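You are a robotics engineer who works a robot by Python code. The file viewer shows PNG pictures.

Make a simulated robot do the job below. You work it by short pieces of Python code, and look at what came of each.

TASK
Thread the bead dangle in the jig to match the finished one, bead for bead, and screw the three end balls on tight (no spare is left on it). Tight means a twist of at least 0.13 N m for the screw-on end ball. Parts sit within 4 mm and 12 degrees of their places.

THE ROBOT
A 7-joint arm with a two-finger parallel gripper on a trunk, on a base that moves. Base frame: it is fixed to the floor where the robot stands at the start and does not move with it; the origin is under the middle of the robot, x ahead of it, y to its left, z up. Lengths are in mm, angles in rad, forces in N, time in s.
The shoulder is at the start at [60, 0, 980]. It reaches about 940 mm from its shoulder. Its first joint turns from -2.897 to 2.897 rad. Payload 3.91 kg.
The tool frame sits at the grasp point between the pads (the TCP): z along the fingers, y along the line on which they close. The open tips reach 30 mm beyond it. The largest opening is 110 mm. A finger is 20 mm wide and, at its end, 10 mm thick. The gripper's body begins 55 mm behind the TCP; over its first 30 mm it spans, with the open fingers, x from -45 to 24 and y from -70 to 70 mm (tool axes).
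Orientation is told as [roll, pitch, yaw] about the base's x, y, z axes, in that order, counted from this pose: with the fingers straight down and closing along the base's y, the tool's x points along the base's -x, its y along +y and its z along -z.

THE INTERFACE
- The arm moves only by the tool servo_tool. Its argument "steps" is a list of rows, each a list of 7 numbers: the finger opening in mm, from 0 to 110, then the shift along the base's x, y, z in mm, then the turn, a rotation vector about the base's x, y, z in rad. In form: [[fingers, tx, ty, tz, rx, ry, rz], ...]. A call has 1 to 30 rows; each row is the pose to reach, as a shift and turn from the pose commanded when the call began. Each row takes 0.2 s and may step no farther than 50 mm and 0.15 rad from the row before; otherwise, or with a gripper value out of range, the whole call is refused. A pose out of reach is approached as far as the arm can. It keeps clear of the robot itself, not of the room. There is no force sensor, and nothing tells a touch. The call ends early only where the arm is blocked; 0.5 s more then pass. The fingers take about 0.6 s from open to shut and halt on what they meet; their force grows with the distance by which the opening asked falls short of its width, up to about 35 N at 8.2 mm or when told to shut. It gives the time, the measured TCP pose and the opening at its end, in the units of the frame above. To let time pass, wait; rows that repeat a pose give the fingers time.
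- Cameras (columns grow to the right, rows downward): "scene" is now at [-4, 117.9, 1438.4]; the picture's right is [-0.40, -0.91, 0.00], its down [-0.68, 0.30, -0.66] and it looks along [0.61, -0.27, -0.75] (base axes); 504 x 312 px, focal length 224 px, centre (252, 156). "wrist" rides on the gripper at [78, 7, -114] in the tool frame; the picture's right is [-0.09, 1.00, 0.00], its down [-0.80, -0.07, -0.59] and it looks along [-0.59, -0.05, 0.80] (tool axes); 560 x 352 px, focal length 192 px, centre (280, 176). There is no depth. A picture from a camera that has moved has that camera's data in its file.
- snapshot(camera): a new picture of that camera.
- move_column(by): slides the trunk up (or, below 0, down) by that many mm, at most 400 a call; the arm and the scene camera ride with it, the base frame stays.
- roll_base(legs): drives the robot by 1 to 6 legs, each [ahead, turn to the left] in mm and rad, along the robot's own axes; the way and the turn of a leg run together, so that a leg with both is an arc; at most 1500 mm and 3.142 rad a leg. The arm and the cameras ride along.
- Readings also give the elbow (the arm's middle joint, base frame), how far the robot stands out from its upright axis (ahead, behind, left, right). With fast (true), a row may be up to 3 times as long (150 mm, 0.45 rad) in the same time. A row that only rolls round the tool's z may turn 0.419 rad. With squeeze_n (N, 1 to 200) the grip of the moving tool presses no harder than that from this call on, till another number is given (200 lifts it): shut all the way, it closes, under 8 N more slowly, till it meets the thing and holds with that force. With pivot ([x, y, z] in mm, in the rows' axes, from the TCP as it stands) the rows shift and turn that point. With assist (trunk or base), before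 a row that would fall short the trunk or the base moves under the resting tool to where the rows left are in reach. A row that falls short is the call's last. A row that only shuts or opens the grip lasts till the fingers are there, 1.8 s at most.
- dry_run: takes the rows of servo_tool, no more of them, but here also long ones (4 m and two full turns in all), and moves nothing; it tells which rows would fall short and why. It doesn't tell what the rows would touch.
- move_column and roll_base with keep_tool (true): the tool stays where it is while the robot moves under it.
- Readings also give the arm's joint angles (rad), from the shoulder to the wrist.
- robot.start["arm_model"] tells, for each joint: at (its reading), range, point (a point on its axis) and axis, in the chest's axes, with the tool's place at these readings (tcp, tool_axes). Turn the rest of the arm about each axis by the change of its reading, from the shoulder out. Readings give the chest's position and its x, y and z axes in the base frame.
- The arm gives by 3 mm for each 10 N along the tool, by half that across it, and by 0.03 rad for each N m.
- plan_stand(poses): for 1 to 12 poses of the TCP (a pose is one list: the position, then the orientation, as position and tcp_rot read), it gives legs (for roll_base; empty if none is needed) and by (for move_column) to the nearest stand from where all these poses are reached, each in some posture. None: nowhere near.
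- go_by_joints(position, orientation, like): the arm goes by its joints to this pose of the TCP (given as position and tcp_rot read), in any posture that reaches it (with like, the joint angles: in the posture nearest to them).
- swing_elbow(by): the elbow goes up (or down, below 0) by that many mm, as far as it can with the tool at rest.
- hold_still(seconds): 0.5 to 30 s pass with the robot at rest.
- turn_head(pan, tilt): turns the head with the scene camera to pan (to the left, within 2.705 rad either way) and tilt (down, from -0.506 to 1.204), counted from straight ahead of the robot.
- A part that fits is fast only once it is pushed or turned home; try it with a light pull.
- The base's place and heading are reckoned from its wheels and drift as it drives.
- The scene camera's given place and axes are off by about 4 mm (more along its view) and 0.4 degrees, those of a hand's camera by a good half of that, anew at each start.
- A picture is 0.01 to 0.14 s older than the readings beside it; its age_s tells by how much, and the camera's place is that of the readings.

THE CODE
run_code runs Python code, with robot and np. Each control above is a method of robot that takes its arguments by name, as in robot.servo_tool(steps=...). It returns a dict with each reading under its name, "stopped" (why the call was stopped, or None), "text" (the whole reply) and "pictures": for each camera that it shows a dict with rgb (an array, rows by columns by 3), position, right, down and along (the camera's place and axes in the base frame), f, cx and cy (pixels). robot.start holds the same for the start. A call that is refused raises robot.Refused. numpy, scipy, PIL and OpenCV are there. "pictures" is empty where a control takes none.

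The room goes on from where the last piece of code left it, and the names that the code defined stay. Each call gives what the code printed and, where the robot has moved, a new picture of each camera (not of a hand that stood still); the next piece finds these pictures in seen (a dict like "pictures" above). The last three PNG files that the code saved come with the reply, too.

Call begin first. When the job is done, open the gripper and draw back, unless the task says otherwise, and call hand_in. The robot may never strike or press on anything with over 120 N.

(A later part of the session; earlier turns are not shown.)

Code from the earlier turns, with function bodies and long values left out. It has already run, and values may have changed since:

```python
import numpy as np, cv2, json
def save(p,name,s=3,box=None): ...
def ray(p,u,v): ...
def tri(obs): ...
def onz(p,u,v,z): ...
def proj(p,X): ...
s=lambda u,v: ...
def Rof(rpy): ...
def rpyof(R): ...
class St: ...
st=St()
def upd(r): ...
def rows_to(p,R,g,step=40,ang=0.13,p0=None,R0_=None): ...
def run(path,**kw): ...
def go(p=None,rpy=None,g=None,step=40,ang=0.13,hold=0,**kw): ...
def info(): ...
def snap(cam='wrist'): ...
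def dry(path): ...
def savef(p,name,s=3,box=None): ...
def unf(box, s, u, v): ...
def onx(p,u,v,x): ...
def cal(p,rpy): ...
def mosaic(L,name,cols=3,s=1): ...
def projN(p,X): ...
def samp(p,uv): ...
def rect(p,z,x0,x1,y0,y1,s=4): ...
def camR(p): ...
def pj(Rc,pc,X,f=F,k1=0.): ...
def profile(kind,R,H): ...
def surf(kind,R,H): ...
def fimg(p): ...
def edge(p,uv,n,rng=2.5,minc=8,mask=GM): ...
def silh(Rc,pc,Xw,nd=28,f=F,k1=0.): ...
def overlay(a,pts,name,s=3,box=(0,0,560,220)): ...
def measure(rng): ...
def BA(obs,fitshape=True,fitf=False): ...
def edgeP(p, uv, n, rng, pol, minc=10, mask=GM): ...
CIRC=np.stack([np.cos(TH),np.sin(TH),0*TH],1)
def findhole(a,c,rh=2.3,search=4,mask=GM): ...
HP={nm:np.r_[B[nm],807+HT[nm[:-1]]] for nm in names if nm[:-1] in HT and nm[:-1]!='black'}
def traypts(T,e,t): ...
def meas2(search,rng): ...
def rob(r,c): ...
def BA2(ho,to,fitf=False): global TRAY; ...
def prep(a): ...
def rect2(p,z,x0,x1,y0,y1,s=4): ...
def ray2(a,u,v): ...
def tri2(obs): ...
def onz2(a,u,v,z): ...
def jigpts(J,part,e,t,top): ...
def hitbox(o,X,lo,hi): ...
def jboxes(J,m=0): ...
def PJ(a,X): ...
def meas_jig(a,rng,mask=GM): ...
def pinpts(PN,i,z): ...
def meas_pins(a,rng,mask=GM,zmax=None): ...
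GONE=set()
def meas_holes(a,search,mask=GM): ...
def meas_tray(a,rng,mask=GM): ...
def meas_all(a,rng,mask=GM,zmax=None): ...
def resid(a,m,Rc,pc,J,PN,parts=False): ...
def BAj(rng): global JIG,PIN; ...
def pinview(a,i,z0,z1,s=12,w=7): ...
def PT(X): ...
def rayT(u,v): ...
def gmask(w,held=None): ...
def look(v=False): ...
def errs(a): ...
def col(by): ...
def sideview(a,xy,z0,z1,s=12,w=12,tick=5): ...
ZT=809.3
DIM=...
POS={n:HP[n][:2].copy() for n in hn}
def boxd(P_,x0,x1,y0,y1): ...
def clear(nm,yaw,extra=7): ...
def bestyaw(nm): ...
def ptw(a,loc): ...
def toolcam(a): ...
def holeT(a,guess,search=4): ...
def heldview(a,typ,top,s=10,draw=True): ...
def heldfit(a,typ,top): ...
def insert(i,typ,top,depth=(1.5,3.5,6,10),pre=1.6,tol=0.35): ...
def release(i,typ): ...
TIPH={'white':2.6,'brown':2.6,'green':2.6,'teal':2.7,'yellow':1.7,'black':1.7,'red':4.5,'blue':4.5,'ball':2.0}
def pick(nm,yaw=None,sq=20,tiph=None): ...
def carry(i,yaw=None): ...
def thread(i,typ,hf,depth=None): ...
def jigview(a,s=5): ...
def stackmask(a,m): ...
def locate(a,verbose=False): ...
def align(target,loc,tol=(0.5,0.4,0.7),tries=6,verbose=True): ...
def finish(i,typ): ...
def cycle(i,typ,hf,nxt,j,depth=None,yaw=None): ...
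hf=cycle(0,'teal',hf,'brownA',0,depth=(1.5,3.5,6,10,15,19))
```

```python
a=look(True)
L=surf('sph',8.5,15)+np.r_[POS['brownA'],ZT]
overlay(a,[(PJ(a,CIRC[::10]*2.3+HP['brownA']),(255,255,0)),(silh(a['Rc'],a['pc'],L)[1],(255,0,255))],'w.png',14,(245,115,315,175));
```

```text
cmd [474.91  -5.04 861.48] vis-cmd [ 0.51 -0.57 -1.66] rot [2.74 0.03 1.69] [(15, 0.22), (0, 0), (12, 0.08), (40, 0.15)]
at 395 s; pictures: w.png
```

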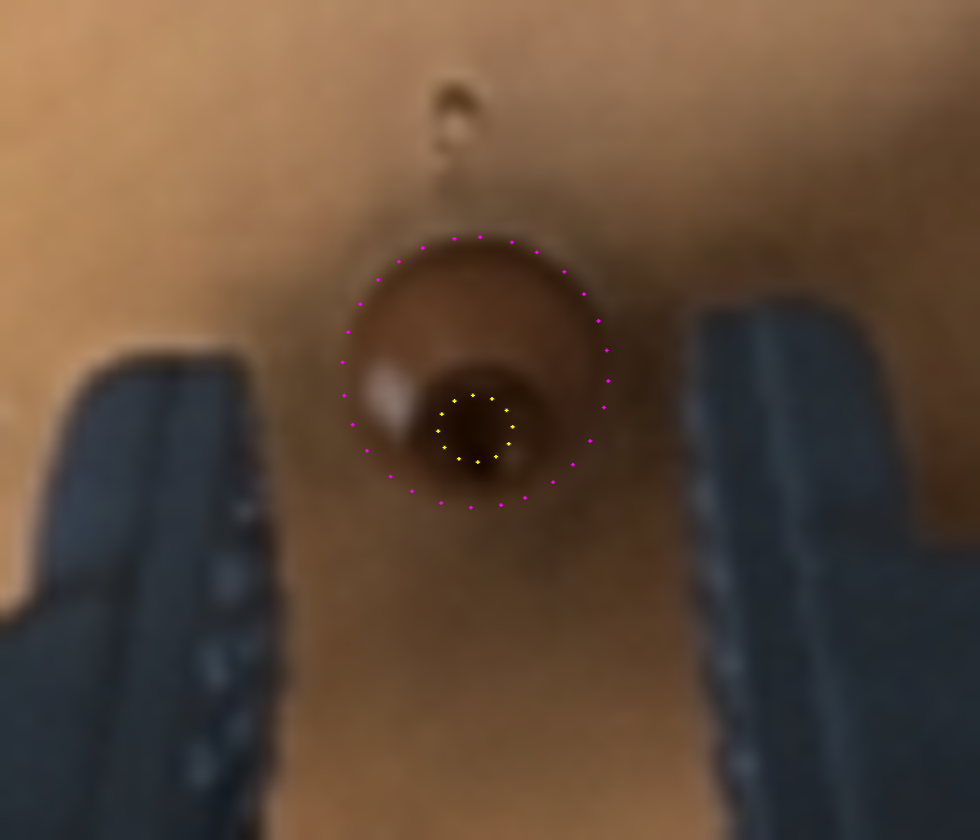

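```python
def pick(nm,yaw=None,sq=20,tiph=None):
    typ=nm[:-1]; D,H=DIM[typ]; yaw=bestyaw(nm) if yaw is None else yaw; th=TIPH[typ] if tiph is None else tiph
    print(nm,'yaw',round(yaw,2),'clear',clear(nm,yaw))
    if st.p[2]<1000 and st.p[1]<-130: go([st.p[0],st.p[1],1005])
    if st.p[2]<900: go([st.p[0],st.p[1],900])
    go([*POS[nm],max(st.p[2],900)],[0,0,yaw],g=D+7,squeeze_n=7)
    go([*POS[nm],900],step=35)
    go([*POS[nm],ZT+H+6+30],step=15,hold=2)
    a,e=align(np.r_[POS[nm],ZT+H+6],[0,0,30],tol=(0.8,0.7,1.2),verbose=False)
    if typ not in('black','ball'):
        r=findhole(a,HP[nm],search=4,mask=None)
        if r is not None:
            d=onz2(a,*r[0],HP[nm][2])-HP[nm]; print(' hole vs map',d)
            if np.linalg.norm(d)>2.0: print('MOVED'); return None
    zerr=ptw(a,[0,0,30])[2]-(ZT+H+6)
    go(st.p+[0,0,-(H+6-th)-zerr*0.5+0.3],step=6,hold=2)
    a0,e=align(np.r_[POS[nm],ZT+th],[0,0,30],tol=(1.0,0.35,0.7),tries=10,verbose=False); print(' at grasp',e)
    go(g=0,hold=3,squeeze_n=7); w1=st.w
    go(g=0,hold=2,squeeze_n=sq); a2=look()
    top=a2['VR'].T@(np.r_[POS[nm],HP[nm][2] if nm in HP else ZT+H]-a2['Vp']); print(' w',w1,st.w,'expected top',top); top[1]=0
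    GONE.add(nm); st.held=nm
    go(st.p+[0,0,10],step=3.4); go(st.p+[0,0,30],step=15,hold=2); a3=look()
    print(' lifted w',st.w,heldfit(a3,typ,top))
    st.top=top; st.pk=[a0,a2,a3]
    return top
top=pick('brownA'); hf,hh=carry(0)
mosaic([heldview(x,'brown',top,6) for x in st.pk],'m2.png',4)
```

```text
brownA yaw -0.5 clear [  7.8    7.75 117.56]
 at grasp [-0.28 -0.28 -0.04]
 w 16.3 15.6 expected top [ 0.17 -0.22 17.56]
 lifted w 15.6 (array([-0.13, -0.09, 17.56]), np.float64(0.02), np.float64(0.04), 38)
 over pin: fit (array([-0.18, -0.09, 17.56]), np.float64(-0.05), np.float64(0.04), 38) hole (array([ 0.71, -0.34, 17.56]), np.float64(0.32), np.float64(0.4)) w 15.6
at 407 s; pictures: scene, wrist, m2.png
```

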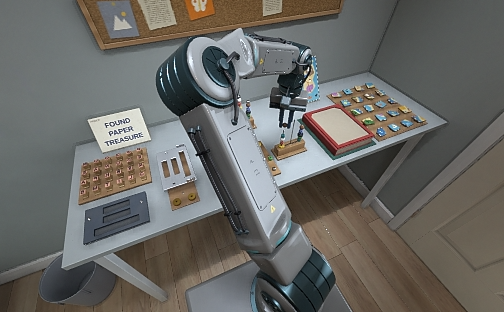

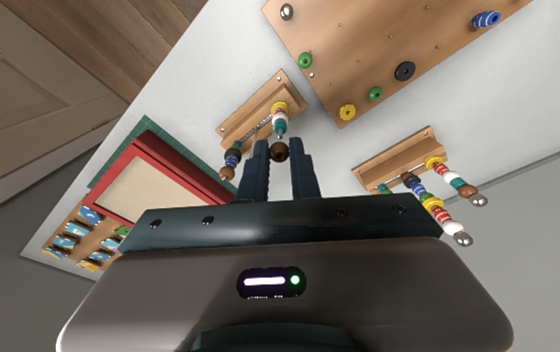

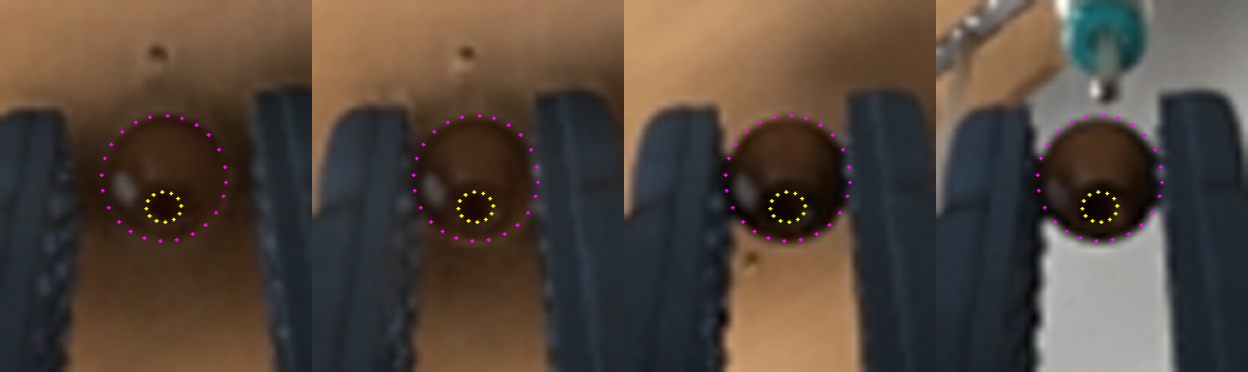

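```python
hf=cycle(0,'brown',hf,'brownC',1,depth=(1.5,3.5,6,10,15,18.5))
```

```text
aligned [-0.35 -0.21 -0.08] [(31, 0.12), (0, 0), (8, 0.03), (38, 0.07)]
  d 1.5 reached 1.94 lat [-0.46 -0.09] bead (array([-0.13, -0.01]), (np.float64(-0.04), np.float64(0.05), 38)) w 15.7
  d 3.5 reached 2.79 lat [-0.49 -0.01] bead (array([-0.15, -0.03]), (np.float64(-0.04), np.float64(0.05), 38)) w 15.7
  d 6 reached 5.5 lat [ 0.93 -0.33] bead (array([-0.15,  0.01]), (np.float64(-0.04), np.float64(0.04), 38)) w 15.7
  d 10 reached 9.51 lat [-0.11 -0.07] bead (array([-0.09, -0.02]), (np.float64(0.01), np.float64(0.06), 37)) w 15.7
  d 15 reached 14.53 lat [ 0.88 -0.25] bead (array([0.1 , 0.01]), (np.float64(0.18), np.float64(0.08), 37)) w 15.7
  d 18.5 reached 18.06 lat [-0.2   0.45] bead (array([0.17, 0.01]), (np.float64(0.25), np.float64(0.07), 38)) w 15.7
brownC yaw -0.65 clear [  7.04   6.4  180.32]
 hole vs map [-0.15 -0.05  0.  ]
 at grasp [-0.54 -0.4   0.1 ]
 w 16.8 16.2 expected top [-0.33 -0.34 18.3 ]
 lifted w 16.2 (array([-0.76, -0.1 , 18.3 ]), np.float64(0.04), np.float64(0.05), 38)
 over pin: fit (array([-0.82, -0.14, 18.3 ]), np.float64(-0.02), np.float64(0.04), 38) hole (array([-0.25, -0.35, 18.3 ]), np.float64(0.11), np.float64(0.2)) w 16.2
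at 435 s; pictures: scene, wrist, m.png, w.png, m2.png
```

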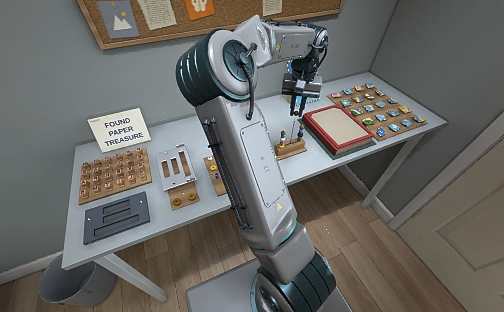

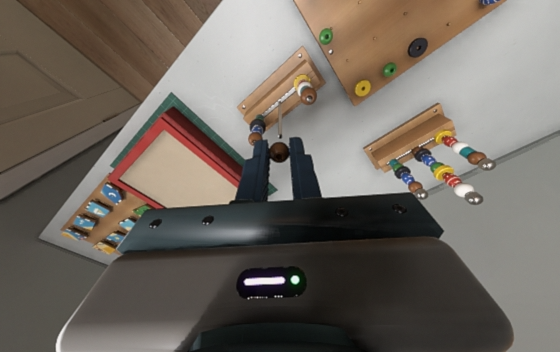

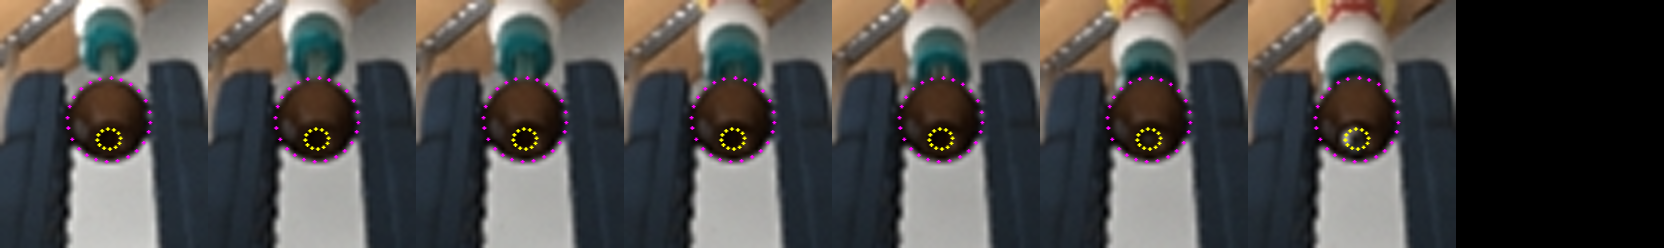

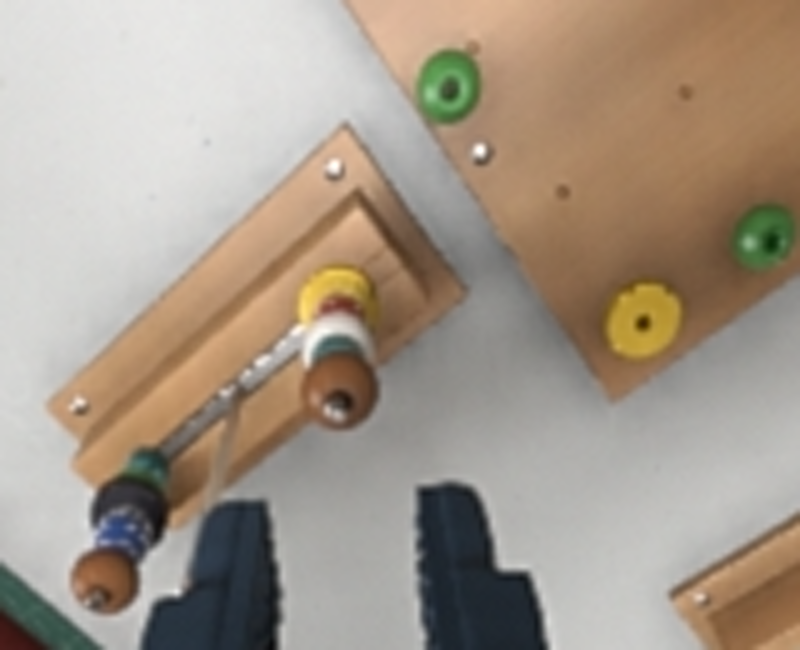

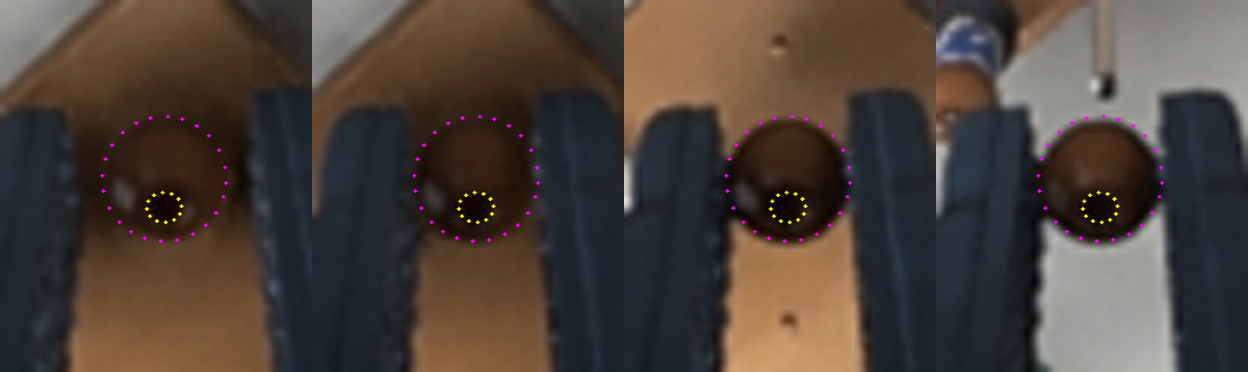

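```python
hf=cycle(1,'brown',hf,'blackA',1,depth=(1.5,3.5,6,10,15,21,28,36))
```

```text
aligned [-0.37  0.29 -0.55] [(39, 0.09), (0, 0), (6, 0.08), (20, 0.06)]
  d 1.5 reached 1.08 lat [-0.38  0.41] bead (array([-0.18, -0.07]), (np.float64(-0.02), np.float64(0.05), 38)) w 16.2
  d 3.5 reached 4.03 lat [-0.46  0.72] bead (array([-0.18, -0.09]), (np.float64(-0.01), np.float64(0.05), 38)) w 16.2
  d 6 reached 6.37 lat [-0.66 -0.37] bead (array([-0.18, -0.09]), (np.float64(-0.0), np.float64(0.04), 38)) w 16.2
  d 10 reached 10.43 lat [ 0.37 -0.45] bead (array([-0.18, -0.08]), (np.float64(-0.01), np.float64(0.04), 38)) w 16.2
  d 15 reached 14.11 lat [ 0.17 -1.39] bead (array([-0.18, -0.08]), (np.float64(-0.01), np.float64(0.04), 38)) w 16.2
  d 21 reached 22.2 lat [ 0.2  -0.07] bead (array([-0.24, -0.12]), (np.float64(0.07), np.float64(0.07), 38)) w 16.2
  d 28 reached 28.38 lat [-0.08  0.18] bead (array([-0.22, -0.09]), (np.float64(0.05), np.float64(0.06), 37)) w 16.2
  d 36 reached 35.82 lat [0.26 0.45] bead (array([-0.21, -0.09]), (np.float64(0.05), np.float64(0.06), 35)) w 16.2
blackA yaw -0.65 clear [ 7.24  8.5  70.75]
 at grasp [ 0.02 -0.22 -0.23]
 w 21.5 20.8 expected top [-0.03 -0.15 23.65]
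 lifted w 20.8 (array([-0.03, -0.04, 23.65]), np.float64(-0.04), np.float64(0.04), 38)
 over pin: fit (array([-0.09, -0.04, 23.65]), np.float64(-0.1), np.float64(0.04), 38) hole None w 20.8
at 463 s; pictures: scene, wrist, m.png, w.png, m2.png
```

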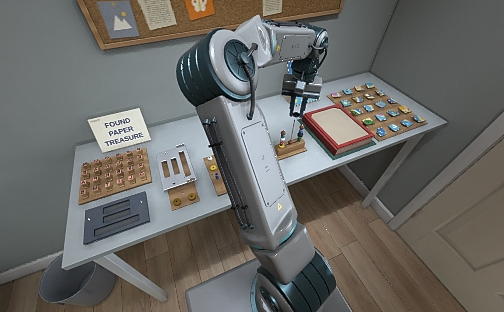

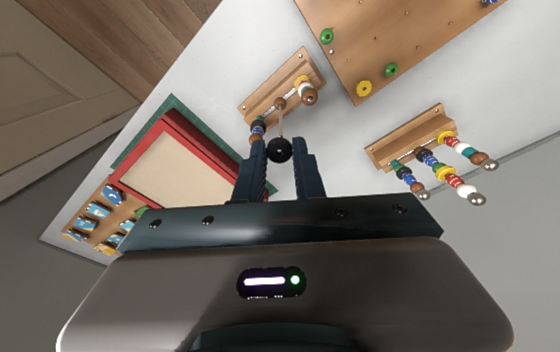

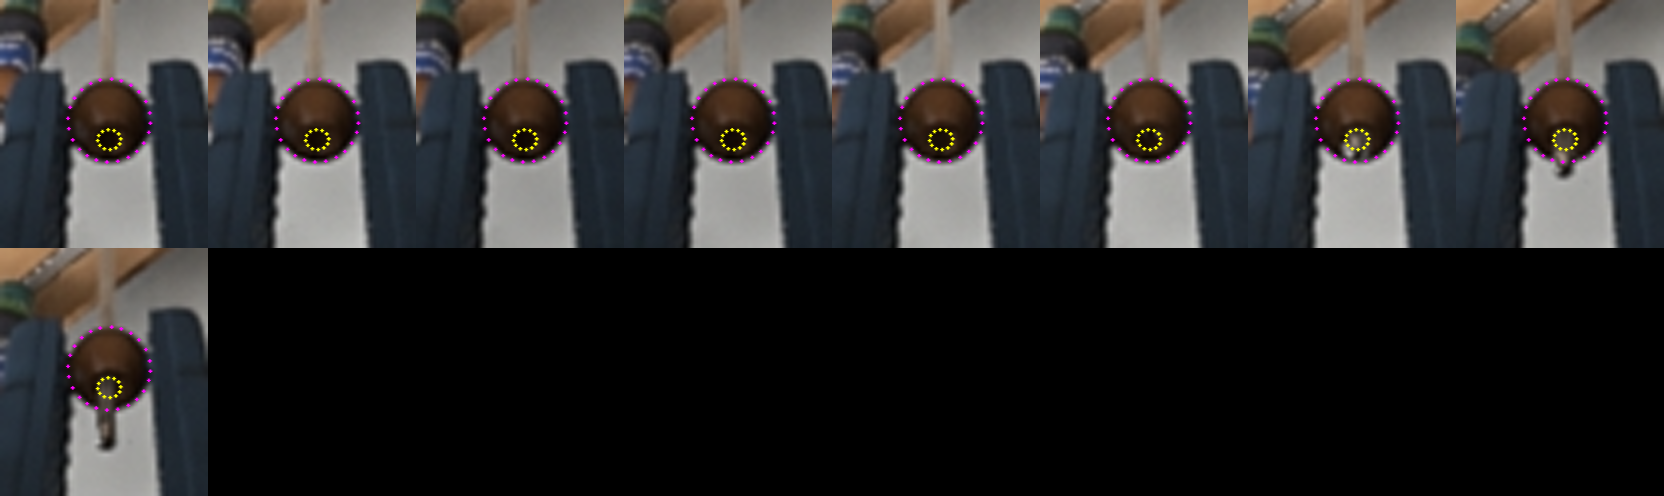

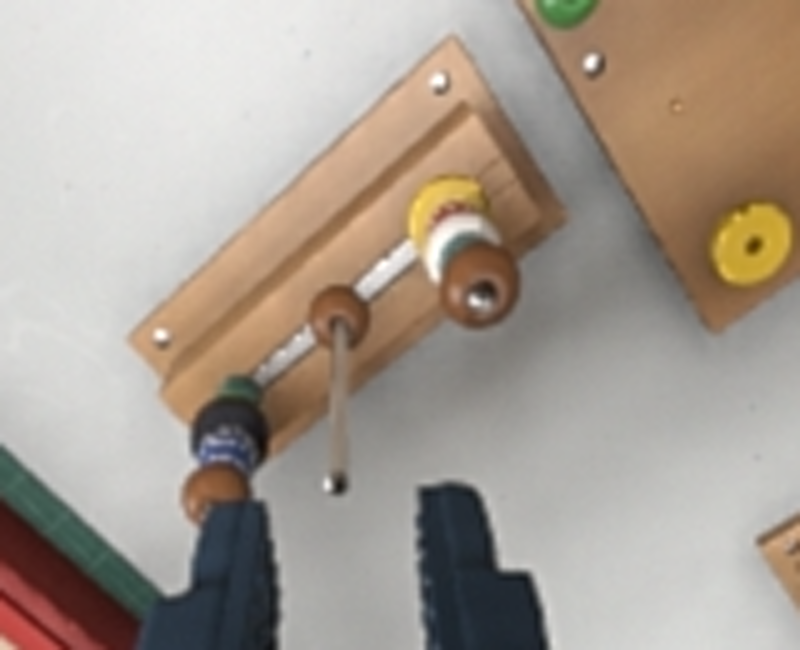

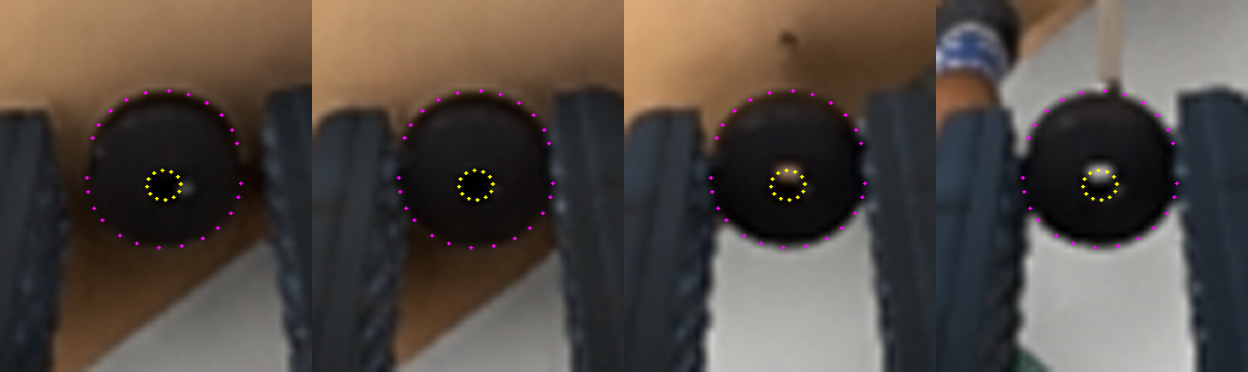

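```python
hf=cycle(1,'black',hf,'blueA',1,depth=(1.5,3.5,6,10,15,21,28))
```

```text
aligned [ 0.18 -0.    0.75] [(39, 0.11), (0, 0), (6, 0.07), (19, 0.05)]
  d 1.5 reached 1.63 lat [0.04 0.15] bead (array([0.  , 0.03]), (np.float64(-0.09), np.float64(0.05), 38)) w 20.8
  d 3.5 reached 3.13 lat [0.   0.16] bead (array([-0.  ,  0.03]), (np.float64(-0.09), np.float64(0.06), 38)) w 20.8
  d 6 reached 5.87 lat [-0.02  0.26] bead (array([-0.  ,  0.03]), (np.float64(-0.09), np.float64(0.05), 38)) w 20.8
  d 10 reached 9.67 lat [-0.08  1.07] bead (array([-0.  ,  0.03]), (np.float64(-0.09), np.float64(0.04), 38)) w 20.8
  d 15 reached 14.09 lat [-0.32 -0.03] bead (array([0.  , 0.04]), (np.float64(-0.09), np.float64(0.03), 38)) w 20.8
  d 21 reached 21.2 lat [-0.31  0.78] bead (array([-0.  ,  0.02]), (np.float64(-0.06), np.float64(0.05), 38)) w 20.8
  d 28 reached 28.43 lat [ 0.01 -0.53] bead (array([-0.01,  0.03]), (np.float64(-0.08), np.float64(0.08), 38)) w 20.8
blueA yaw -0.65 clear [  7.26   4.83 136.78]
 hole vs map [-0.78 -0.8   0.  ]
 at grasp [-0.89  0.24  0.29]
 w 13.8 13.0 expected top [0.87 0.41 9.46]
 lifted w 13.0 (array([ 0.49, -0.03,  9.46]), np.float64(-0.07), np.float64(0.09), 38)
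 over pin: fit (array([0.55, 0.05, 9.46]), np.float64(-0.0), np.float64(0.1), 38) hole None w 13.0
at 489 s; pictures: scene, wrist, m.png, w.png, m2.png
```

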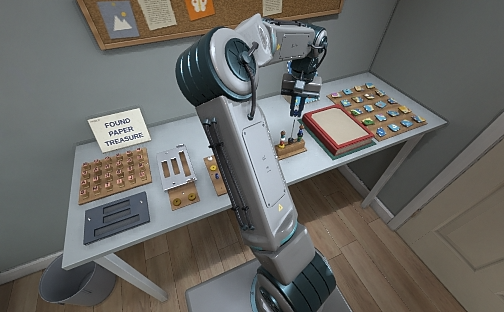

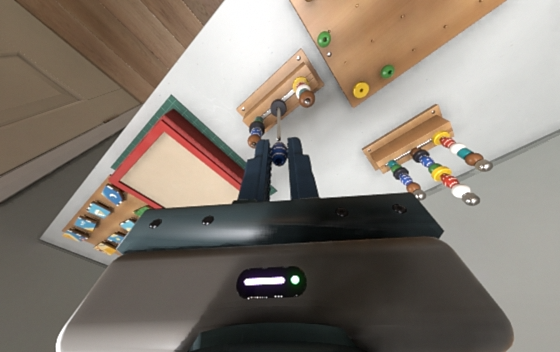

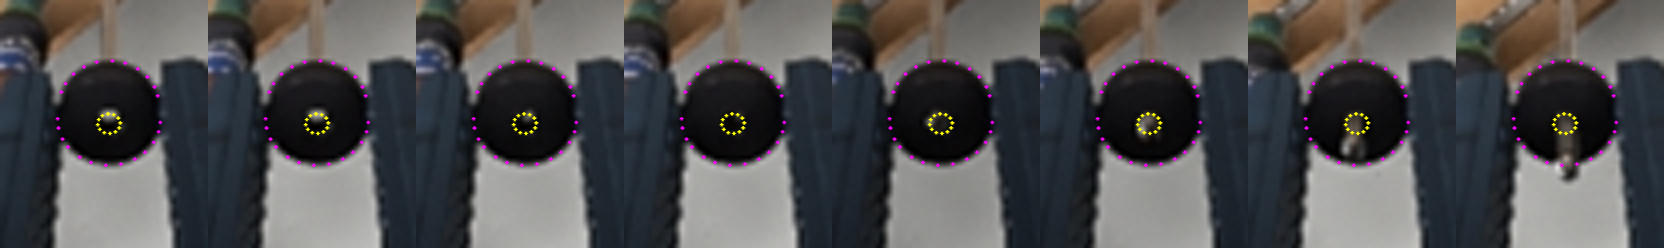

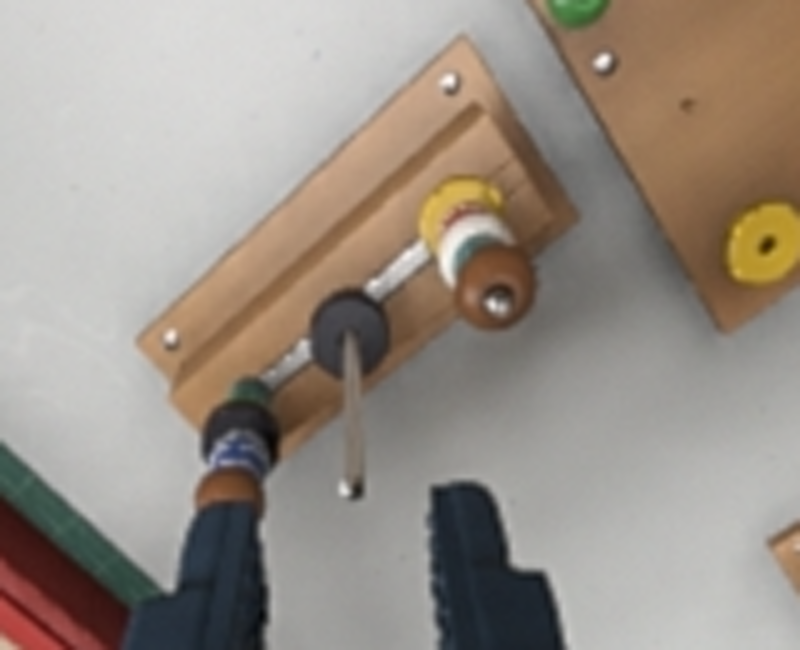

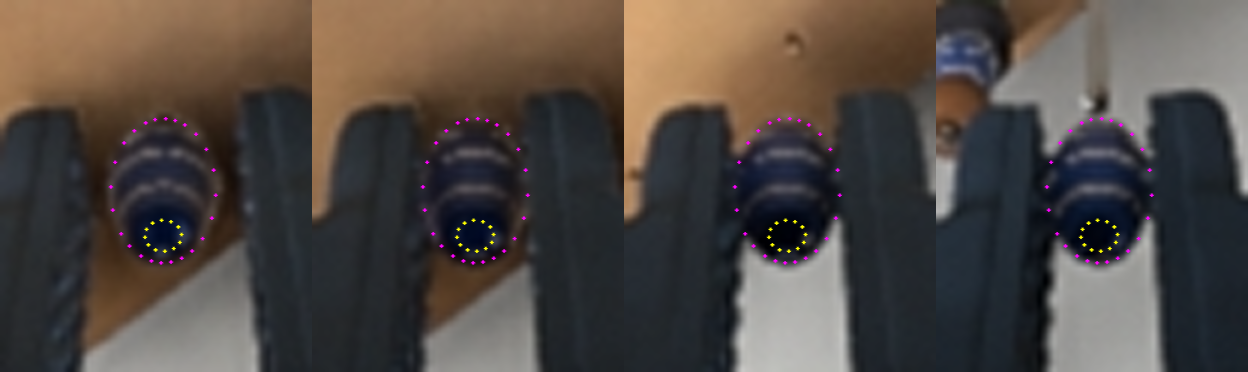

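```python
hf=cycle(1,'blue',hf,'greenA',1,depth=(1.5,3.5,6,10,15,21,28,33),yaw=-1.1)
```

```text
aligned [ 0.01  0.27 -0.22] [(37, 0.1), (0, 0), (6, 0.05), (19, 0.08)]
  d 1.5 reached 2.55 lat [-1.17 -0.18] bead (array([-0.21,  0.05]), (np.float64(-0.11), np.float64(0.12), 38)) w 13.0
  d 3.5 reached 4.1 lat [-0.01 -0.4 ] bead (array([-0.19,  0.11]), (np.float64(-0.07), np.float64(0.1), 38)) w 13.0
  d 6 reached 6.74 lat [-0.19 -0.09] bead (array([-0.18,  0.1 ]), (np.float64(-0.06), np.float64(0.1), 38)) w 13.0
  d 10 reached 11.3 lat [ 0.74 -1.39] bead (array([-0.18,  0.05]), (np.float64(-0.08), np.float64(0.1), 38)) w 13.0
  d 15 reached 16.65 lat [-0.11  0.11] bead (array([-0.29,  0.1 ]), (np.float64(-0.17), np.float64(0.12), 38)) w 13.0
  d 21 reached 22.64 lat [-0.09  0.4 ] bead (array([-0.23,  0.13]), (np.float64(-0.1), np.float64(0.09), 38)) w 13.0
  d 28 reached 29.44 lat [-0.23  0.77] bead (array([-0.44, -0.22]), (np.float64(-0.16), np.float64(0.09), 38)) w 13.0
  d 33 reached 34.97 lat [-0.08  0.77] bead (array([-0.43,  0.06]), (np.float64(-0.24), np.float64(0.16), 38)) w 13.0
greenA yaw -1.1 clear [13.26  6.12 27.4 ]
 at grasp [0.58 0.02 0.49]
 w 15.7 15.7 expected top [-0.74  0.05 17.43]
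 lifted w 15.7 (array([-1.02, -0.07, 17.43]), np.float64(0.01), np.float64(0.15), 38)
 over pin: fit (array([-1.03, -0.11, 17.43]), np.float64(0.28), np.float64(0.1), 38) hole (array([-0.2 , -0.5 , 17.43]), np.float64(0.13), np.float64(0.25)) w 15.7
at 519 s; pictures: scene, wrist, m.png, w.png, m2.png
```

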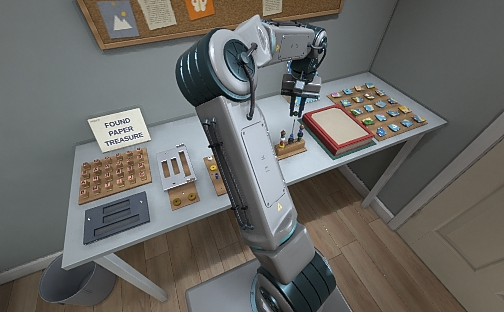

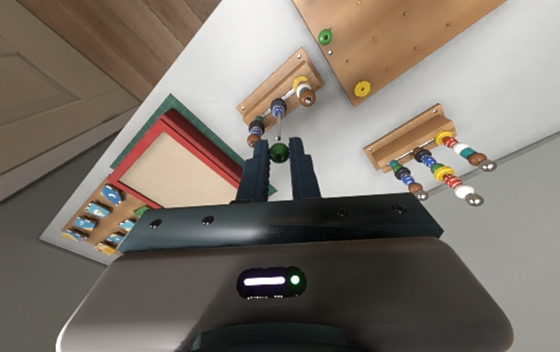

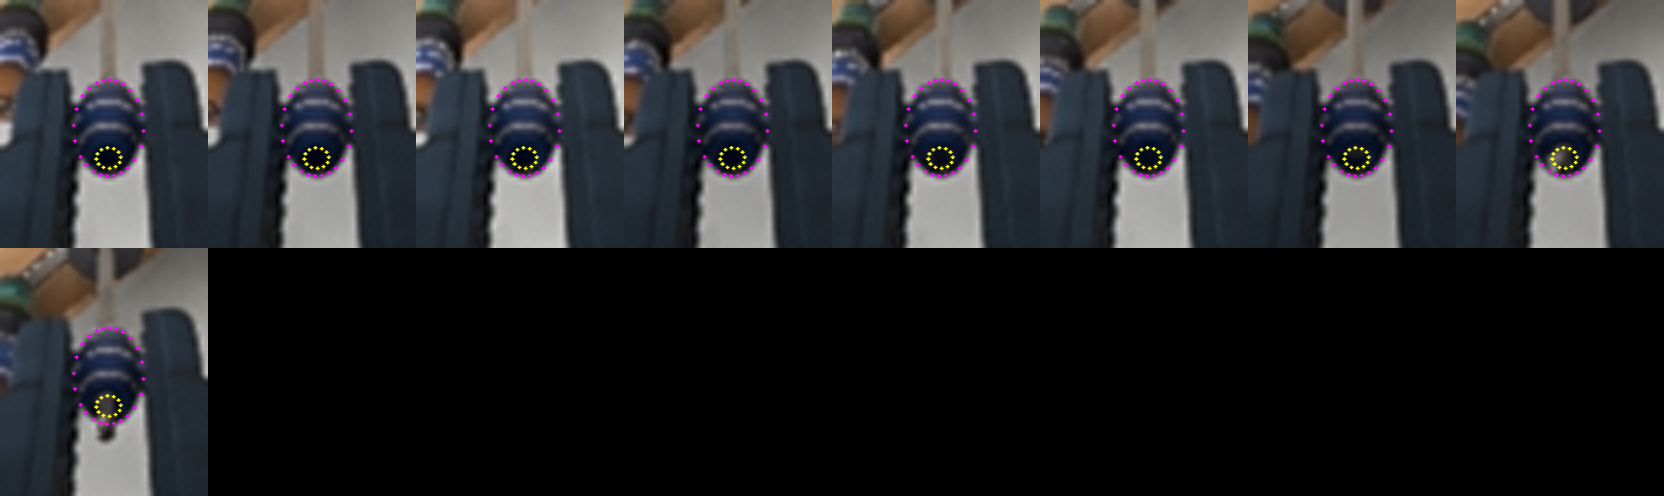

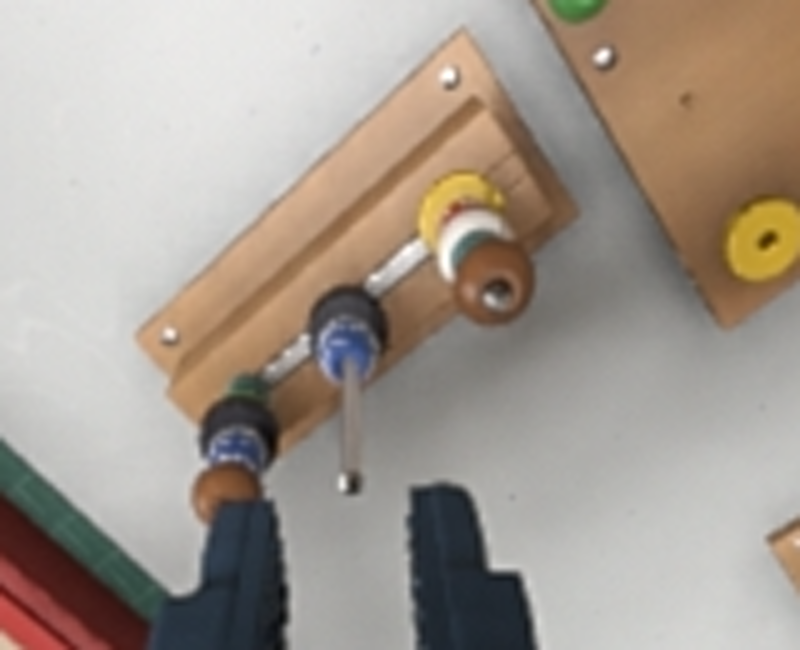

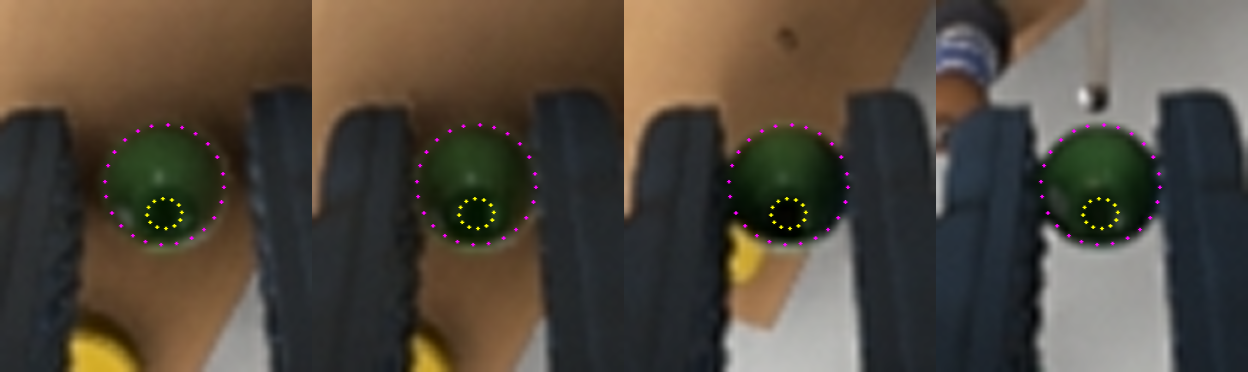

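```python
hf=cycle(1,'green',hf,'yellowC',1,depth=(1.5,3.5,6,10,15,21,28))
```

```text
aligned [0.01 0.13 0.33] [(36, 0.08), (0, 0), (4, 0.04), (20, 0.06)]
  d 1.5 reached 2.22 lat [-0.21  0.49] bead (array([-0.13, -0.03]), (np.float64(0.28), np.float64(0.09), 38)) w 15.7
  d 3.5 reached 3.98 lat [-0.16  0.37] bead (array([-0.13, -0.04]), (np.float64(0.27), np.float64(0.1), 38)) w 15.7
  d 6 reached 6.75 lat [-0.46  0.28] bead (array([-0.13, -0.04]), (np.float64(0.27), np.float64(0.1), 38)) w 15.7
  d 10 reached 10.12 lat [-0.64 -0.8 ] bead (array([-0.17, -0.04]), (np.float64(0.29), np.float64(0.08), 38)) w 15.7
  d 15 reached 15.9 lat [ 0.07 -0.09] bead (array([-0.16, -0.03]), (np.float64(0.29), np.float64(0.07), 38)) w 15.7
  d 21 reached 21.2 lat [ 0.66 -0.81] bead (array([-0.21, -0.07]), (np.float64(0.35), np.float64(0.05), 38)) w 15.7
  d 28 reached 28.27 lat [ 0.63 -0.81] bead (array([-0.21, -0.05]), (np.float64(0.33), np.float64(0.04), 36)) w 15.7
yellowC yaw -0.65 clear [  7.06   8.88 164.45]
 hole vs map [-0.31 -0.5   0.  ]
 at grasp [ 0.21 -0.01 -0.32]
 w 21.3 20.8 expected top [-0.35 -0.47 23.86]
 lifted w 20.8 (array([-0.11,  0.07, 23.86]), np.float64(-0.4), np.float64(0.1), 36)
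 over pin: fit (array([-0.27,  0.04, 23.86]), np.float64(-0.54), np.float64(0.07), 38) hole (array([-0.38, -0.4 , 23.86]), np.float64(-0.38), np.float64(0.43)) w 20.8
at 547 s; pictures: scene, wrist, m.png, w.png, m2.png
```

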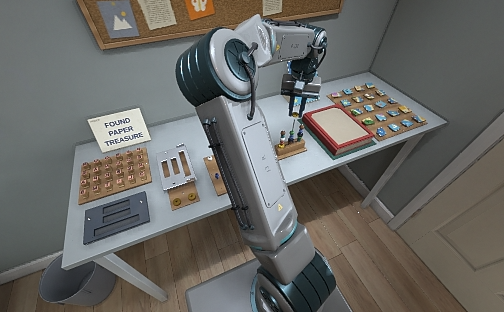

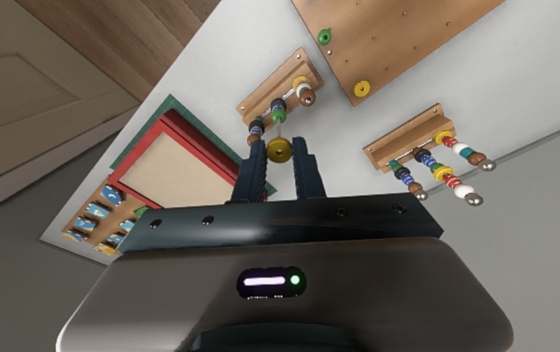

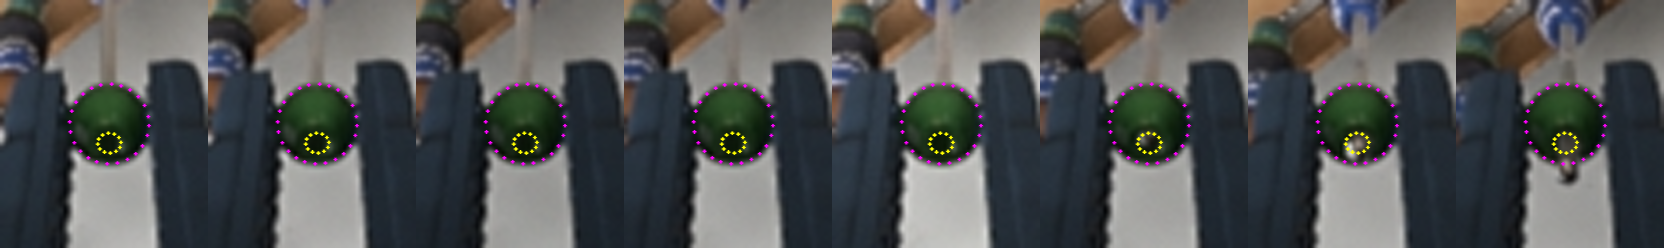

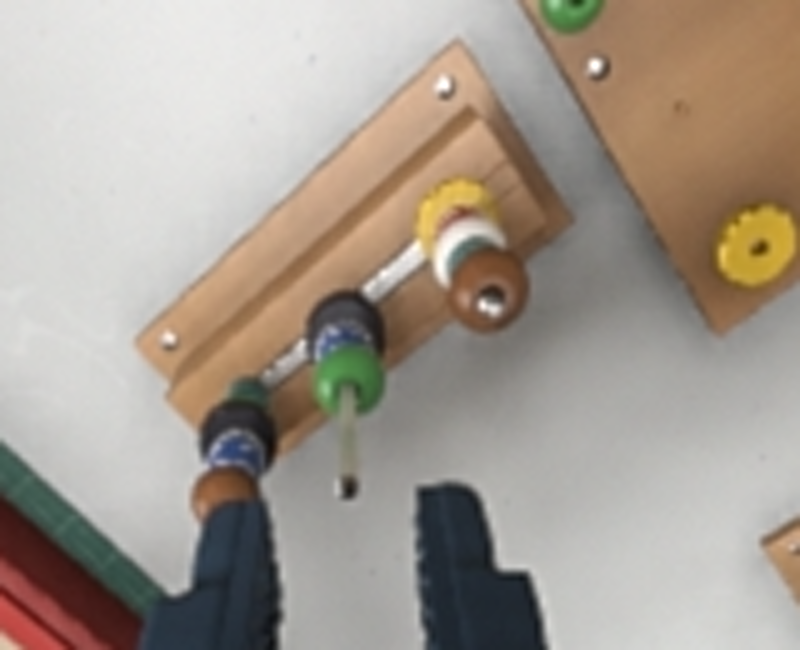

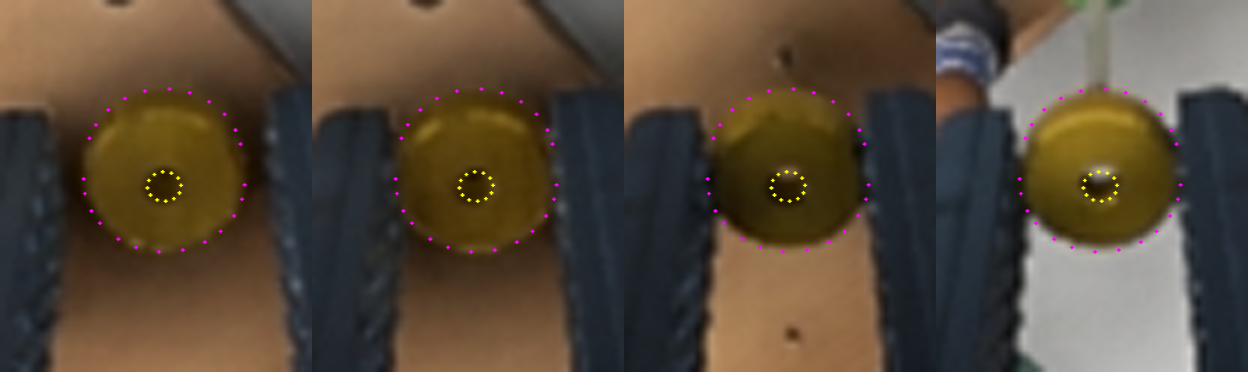

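```python
hf=cycle(1,'yellow',hf,'redA',1,depth=(1.5,3.5,6,10,15,21,27))
```

```text
aligned [-0.28 -0.04  0.3 ] [(36, 0.08), (0, 0), (4, 0.03), (19, 0.06)]
  d 1.5 reached 1.38 lat [-0.73 -1.14] bead (array([0.  , 0.12]), (np.float64(-0.57), np.float64(0.06), 38)) w 20.8
  d 3.5 reached 2.09 lat [ 0.51 -1.03] bead (array([0.02, 0.1 ]), (np.float64(-0.55), np.float64(0.05), 38)) w 20.8
  d 6 reached 6.12 lat [ 0.61 -0.07] bead (array([0.01, 0.09]), (np.float64(-0.56), np.float64(0.05), 38)) w 20.8
  d 10 reached 11.17 lat [-0.53  0.43] bead (array([0.03, 0.08]), (np.float64(-0.55), np.float64(0.06), 38)) w 20.8
  d 15 reached 16.22 lat [-0.55 -0.38] bead (array([0.03, 0.07]), (np.float64(-0.57), np.float64(0.05), 38)) w 20.8
  d 21 reached 21.15 lat [-0.74  0.86] bead (array([0.01, 0.09]), (np.float64(-0.55), np.float64(0.06), 38)) w 20.8
  d 27 reached 27.05 lat [0.29 0.74] bead (array([0.14, 0.12]), (np.float64(-0.43), np.float64(0.19), 37)) w 20.8
redA yaw -0.6 clear [ 27.06   5.   125.64]
 at grasp [-1.05  0.18 -0.46]
 w 13.6 13.0 expected top [ 1.12  0.25 10.69]
 lifted w 13.0 (array([ 0.26,  0.08, 10.69]), np.float64(-0.37), np.float64(0.09), 38)
 over pin: fit (array([ 0.68,  0.02, 10.69]), np.float64(0.02), np.float64(0.1), 38) hole None w 13.0
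at 576 s; pictures: scene, wrist, m.png, w.png, m2.png
```

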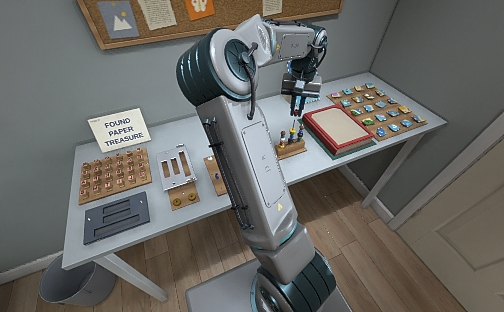

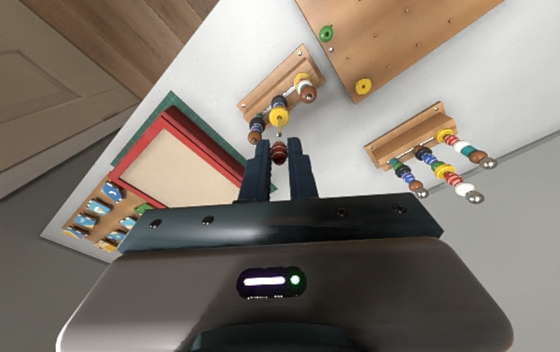

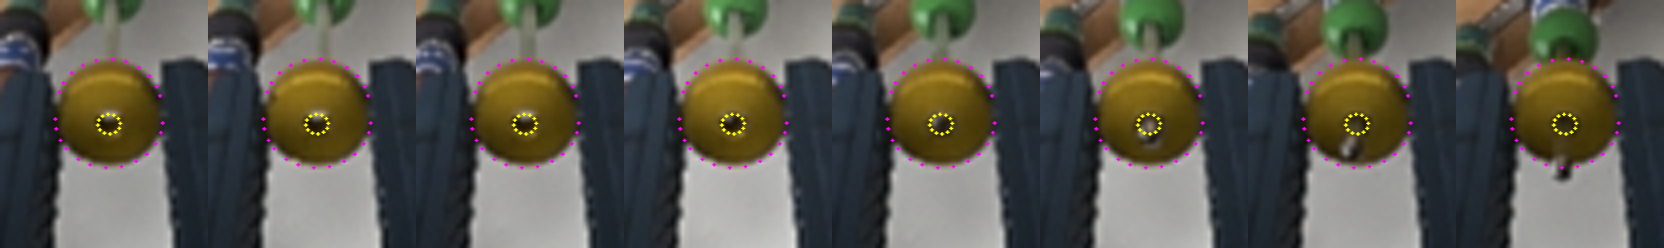

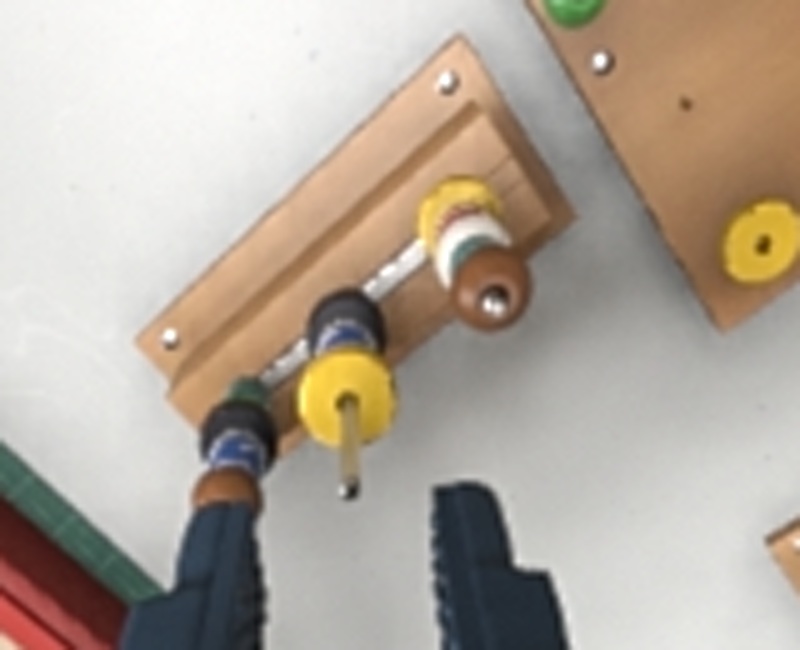

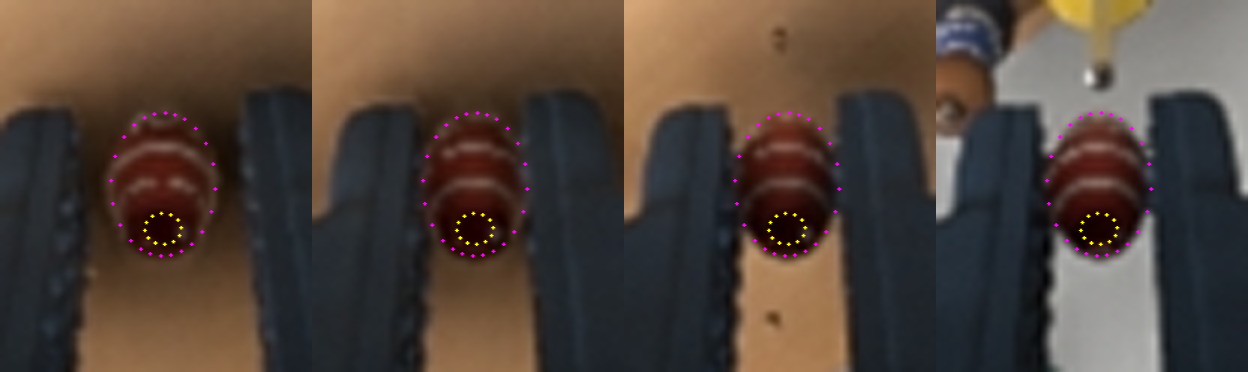

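```python
hf=cycle(1,'red',hf,'whiteC',1,depth=(1.5,3.5,6,10,15,21,28,33))
```

```text
aligned [ 0.15 -0.44 -0.08] [(35, 0.09), (0, 0), (4, 0.05), (19, 0.07)]
  d 1.5 reached 0.98 lat [-0.03 -0.34] bead (array([-0.27,  0.08]), (np.float64(-0.07), np.float64(0.15), 38)) w 13.0
  d 3.5 reached 3.25 lat [-0.21 -0.24] bead (array([-0.32,  0.1 ]), (np.float64(-0.11), np.float64(0.14), 38)) w 12.9
  d 6 reached 6.35 lat [0.08 0.76] bead (array([-0.21,  0.1 ]), (np.float64(-0.0), np.float64(0.13), 38)) w 12.9
  d 10 reached 10.41 lat [-0.19 -0.56] bead (array([-0.38,  0.09]), (np.float64(-0.17), np.float64(0.07), 38)) w 12.9
  d 15 reached 15.5 lat [ 0.02 -0.43] bead (array([-0.36,  0.09]), (np.float64(-0.15), np.float64(0.11), 38)) w 12.9
  d 21 reached 22.01 lat [-0.3   0.32] bead (array([-0.5 ,  0.09]), (np.float64(-0.29), np.float64(0.12), 38)) w 12.9
  d 28 reached 29.07 lat [-0.31  0.54] bead (array([ 0.07, -0.22]), (np.float64(0.37), np.float64(0.15), 38)) w 12.9
  d 33 reached 34.1 lat [-1.04 -0.09] bead (array([ 0.1 , -0.13]), (np.float64(0.31), np.float64(0.33), 36)) w 12.9
whiteC yaw -0.6 clear [ 25.6    6.71 143.09]
 hole vs map [ 0.53 -0.68  0.  ]
 at grasp [-0.34  0.25 -0.11]
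 w 16.2 15.9 expected top [-0.36 -0.21 19.05]
 lifted w 15.9 (array([-0.77, -0.21, 19.05]), np.float64(-0.23), np.float64(0.12), 38)
 over pin: fit (array([-0.86, -0.14, 19.05]), np.float64(-0.06), np.float64(0.05), 38) hole (array([-0.45, -0.33, 19.05]), np.float64(-0.06), np.float64(0.22)) w 15.9
at 611 s; pictures: scene, wrist, m.png, w.png, m2.png
```

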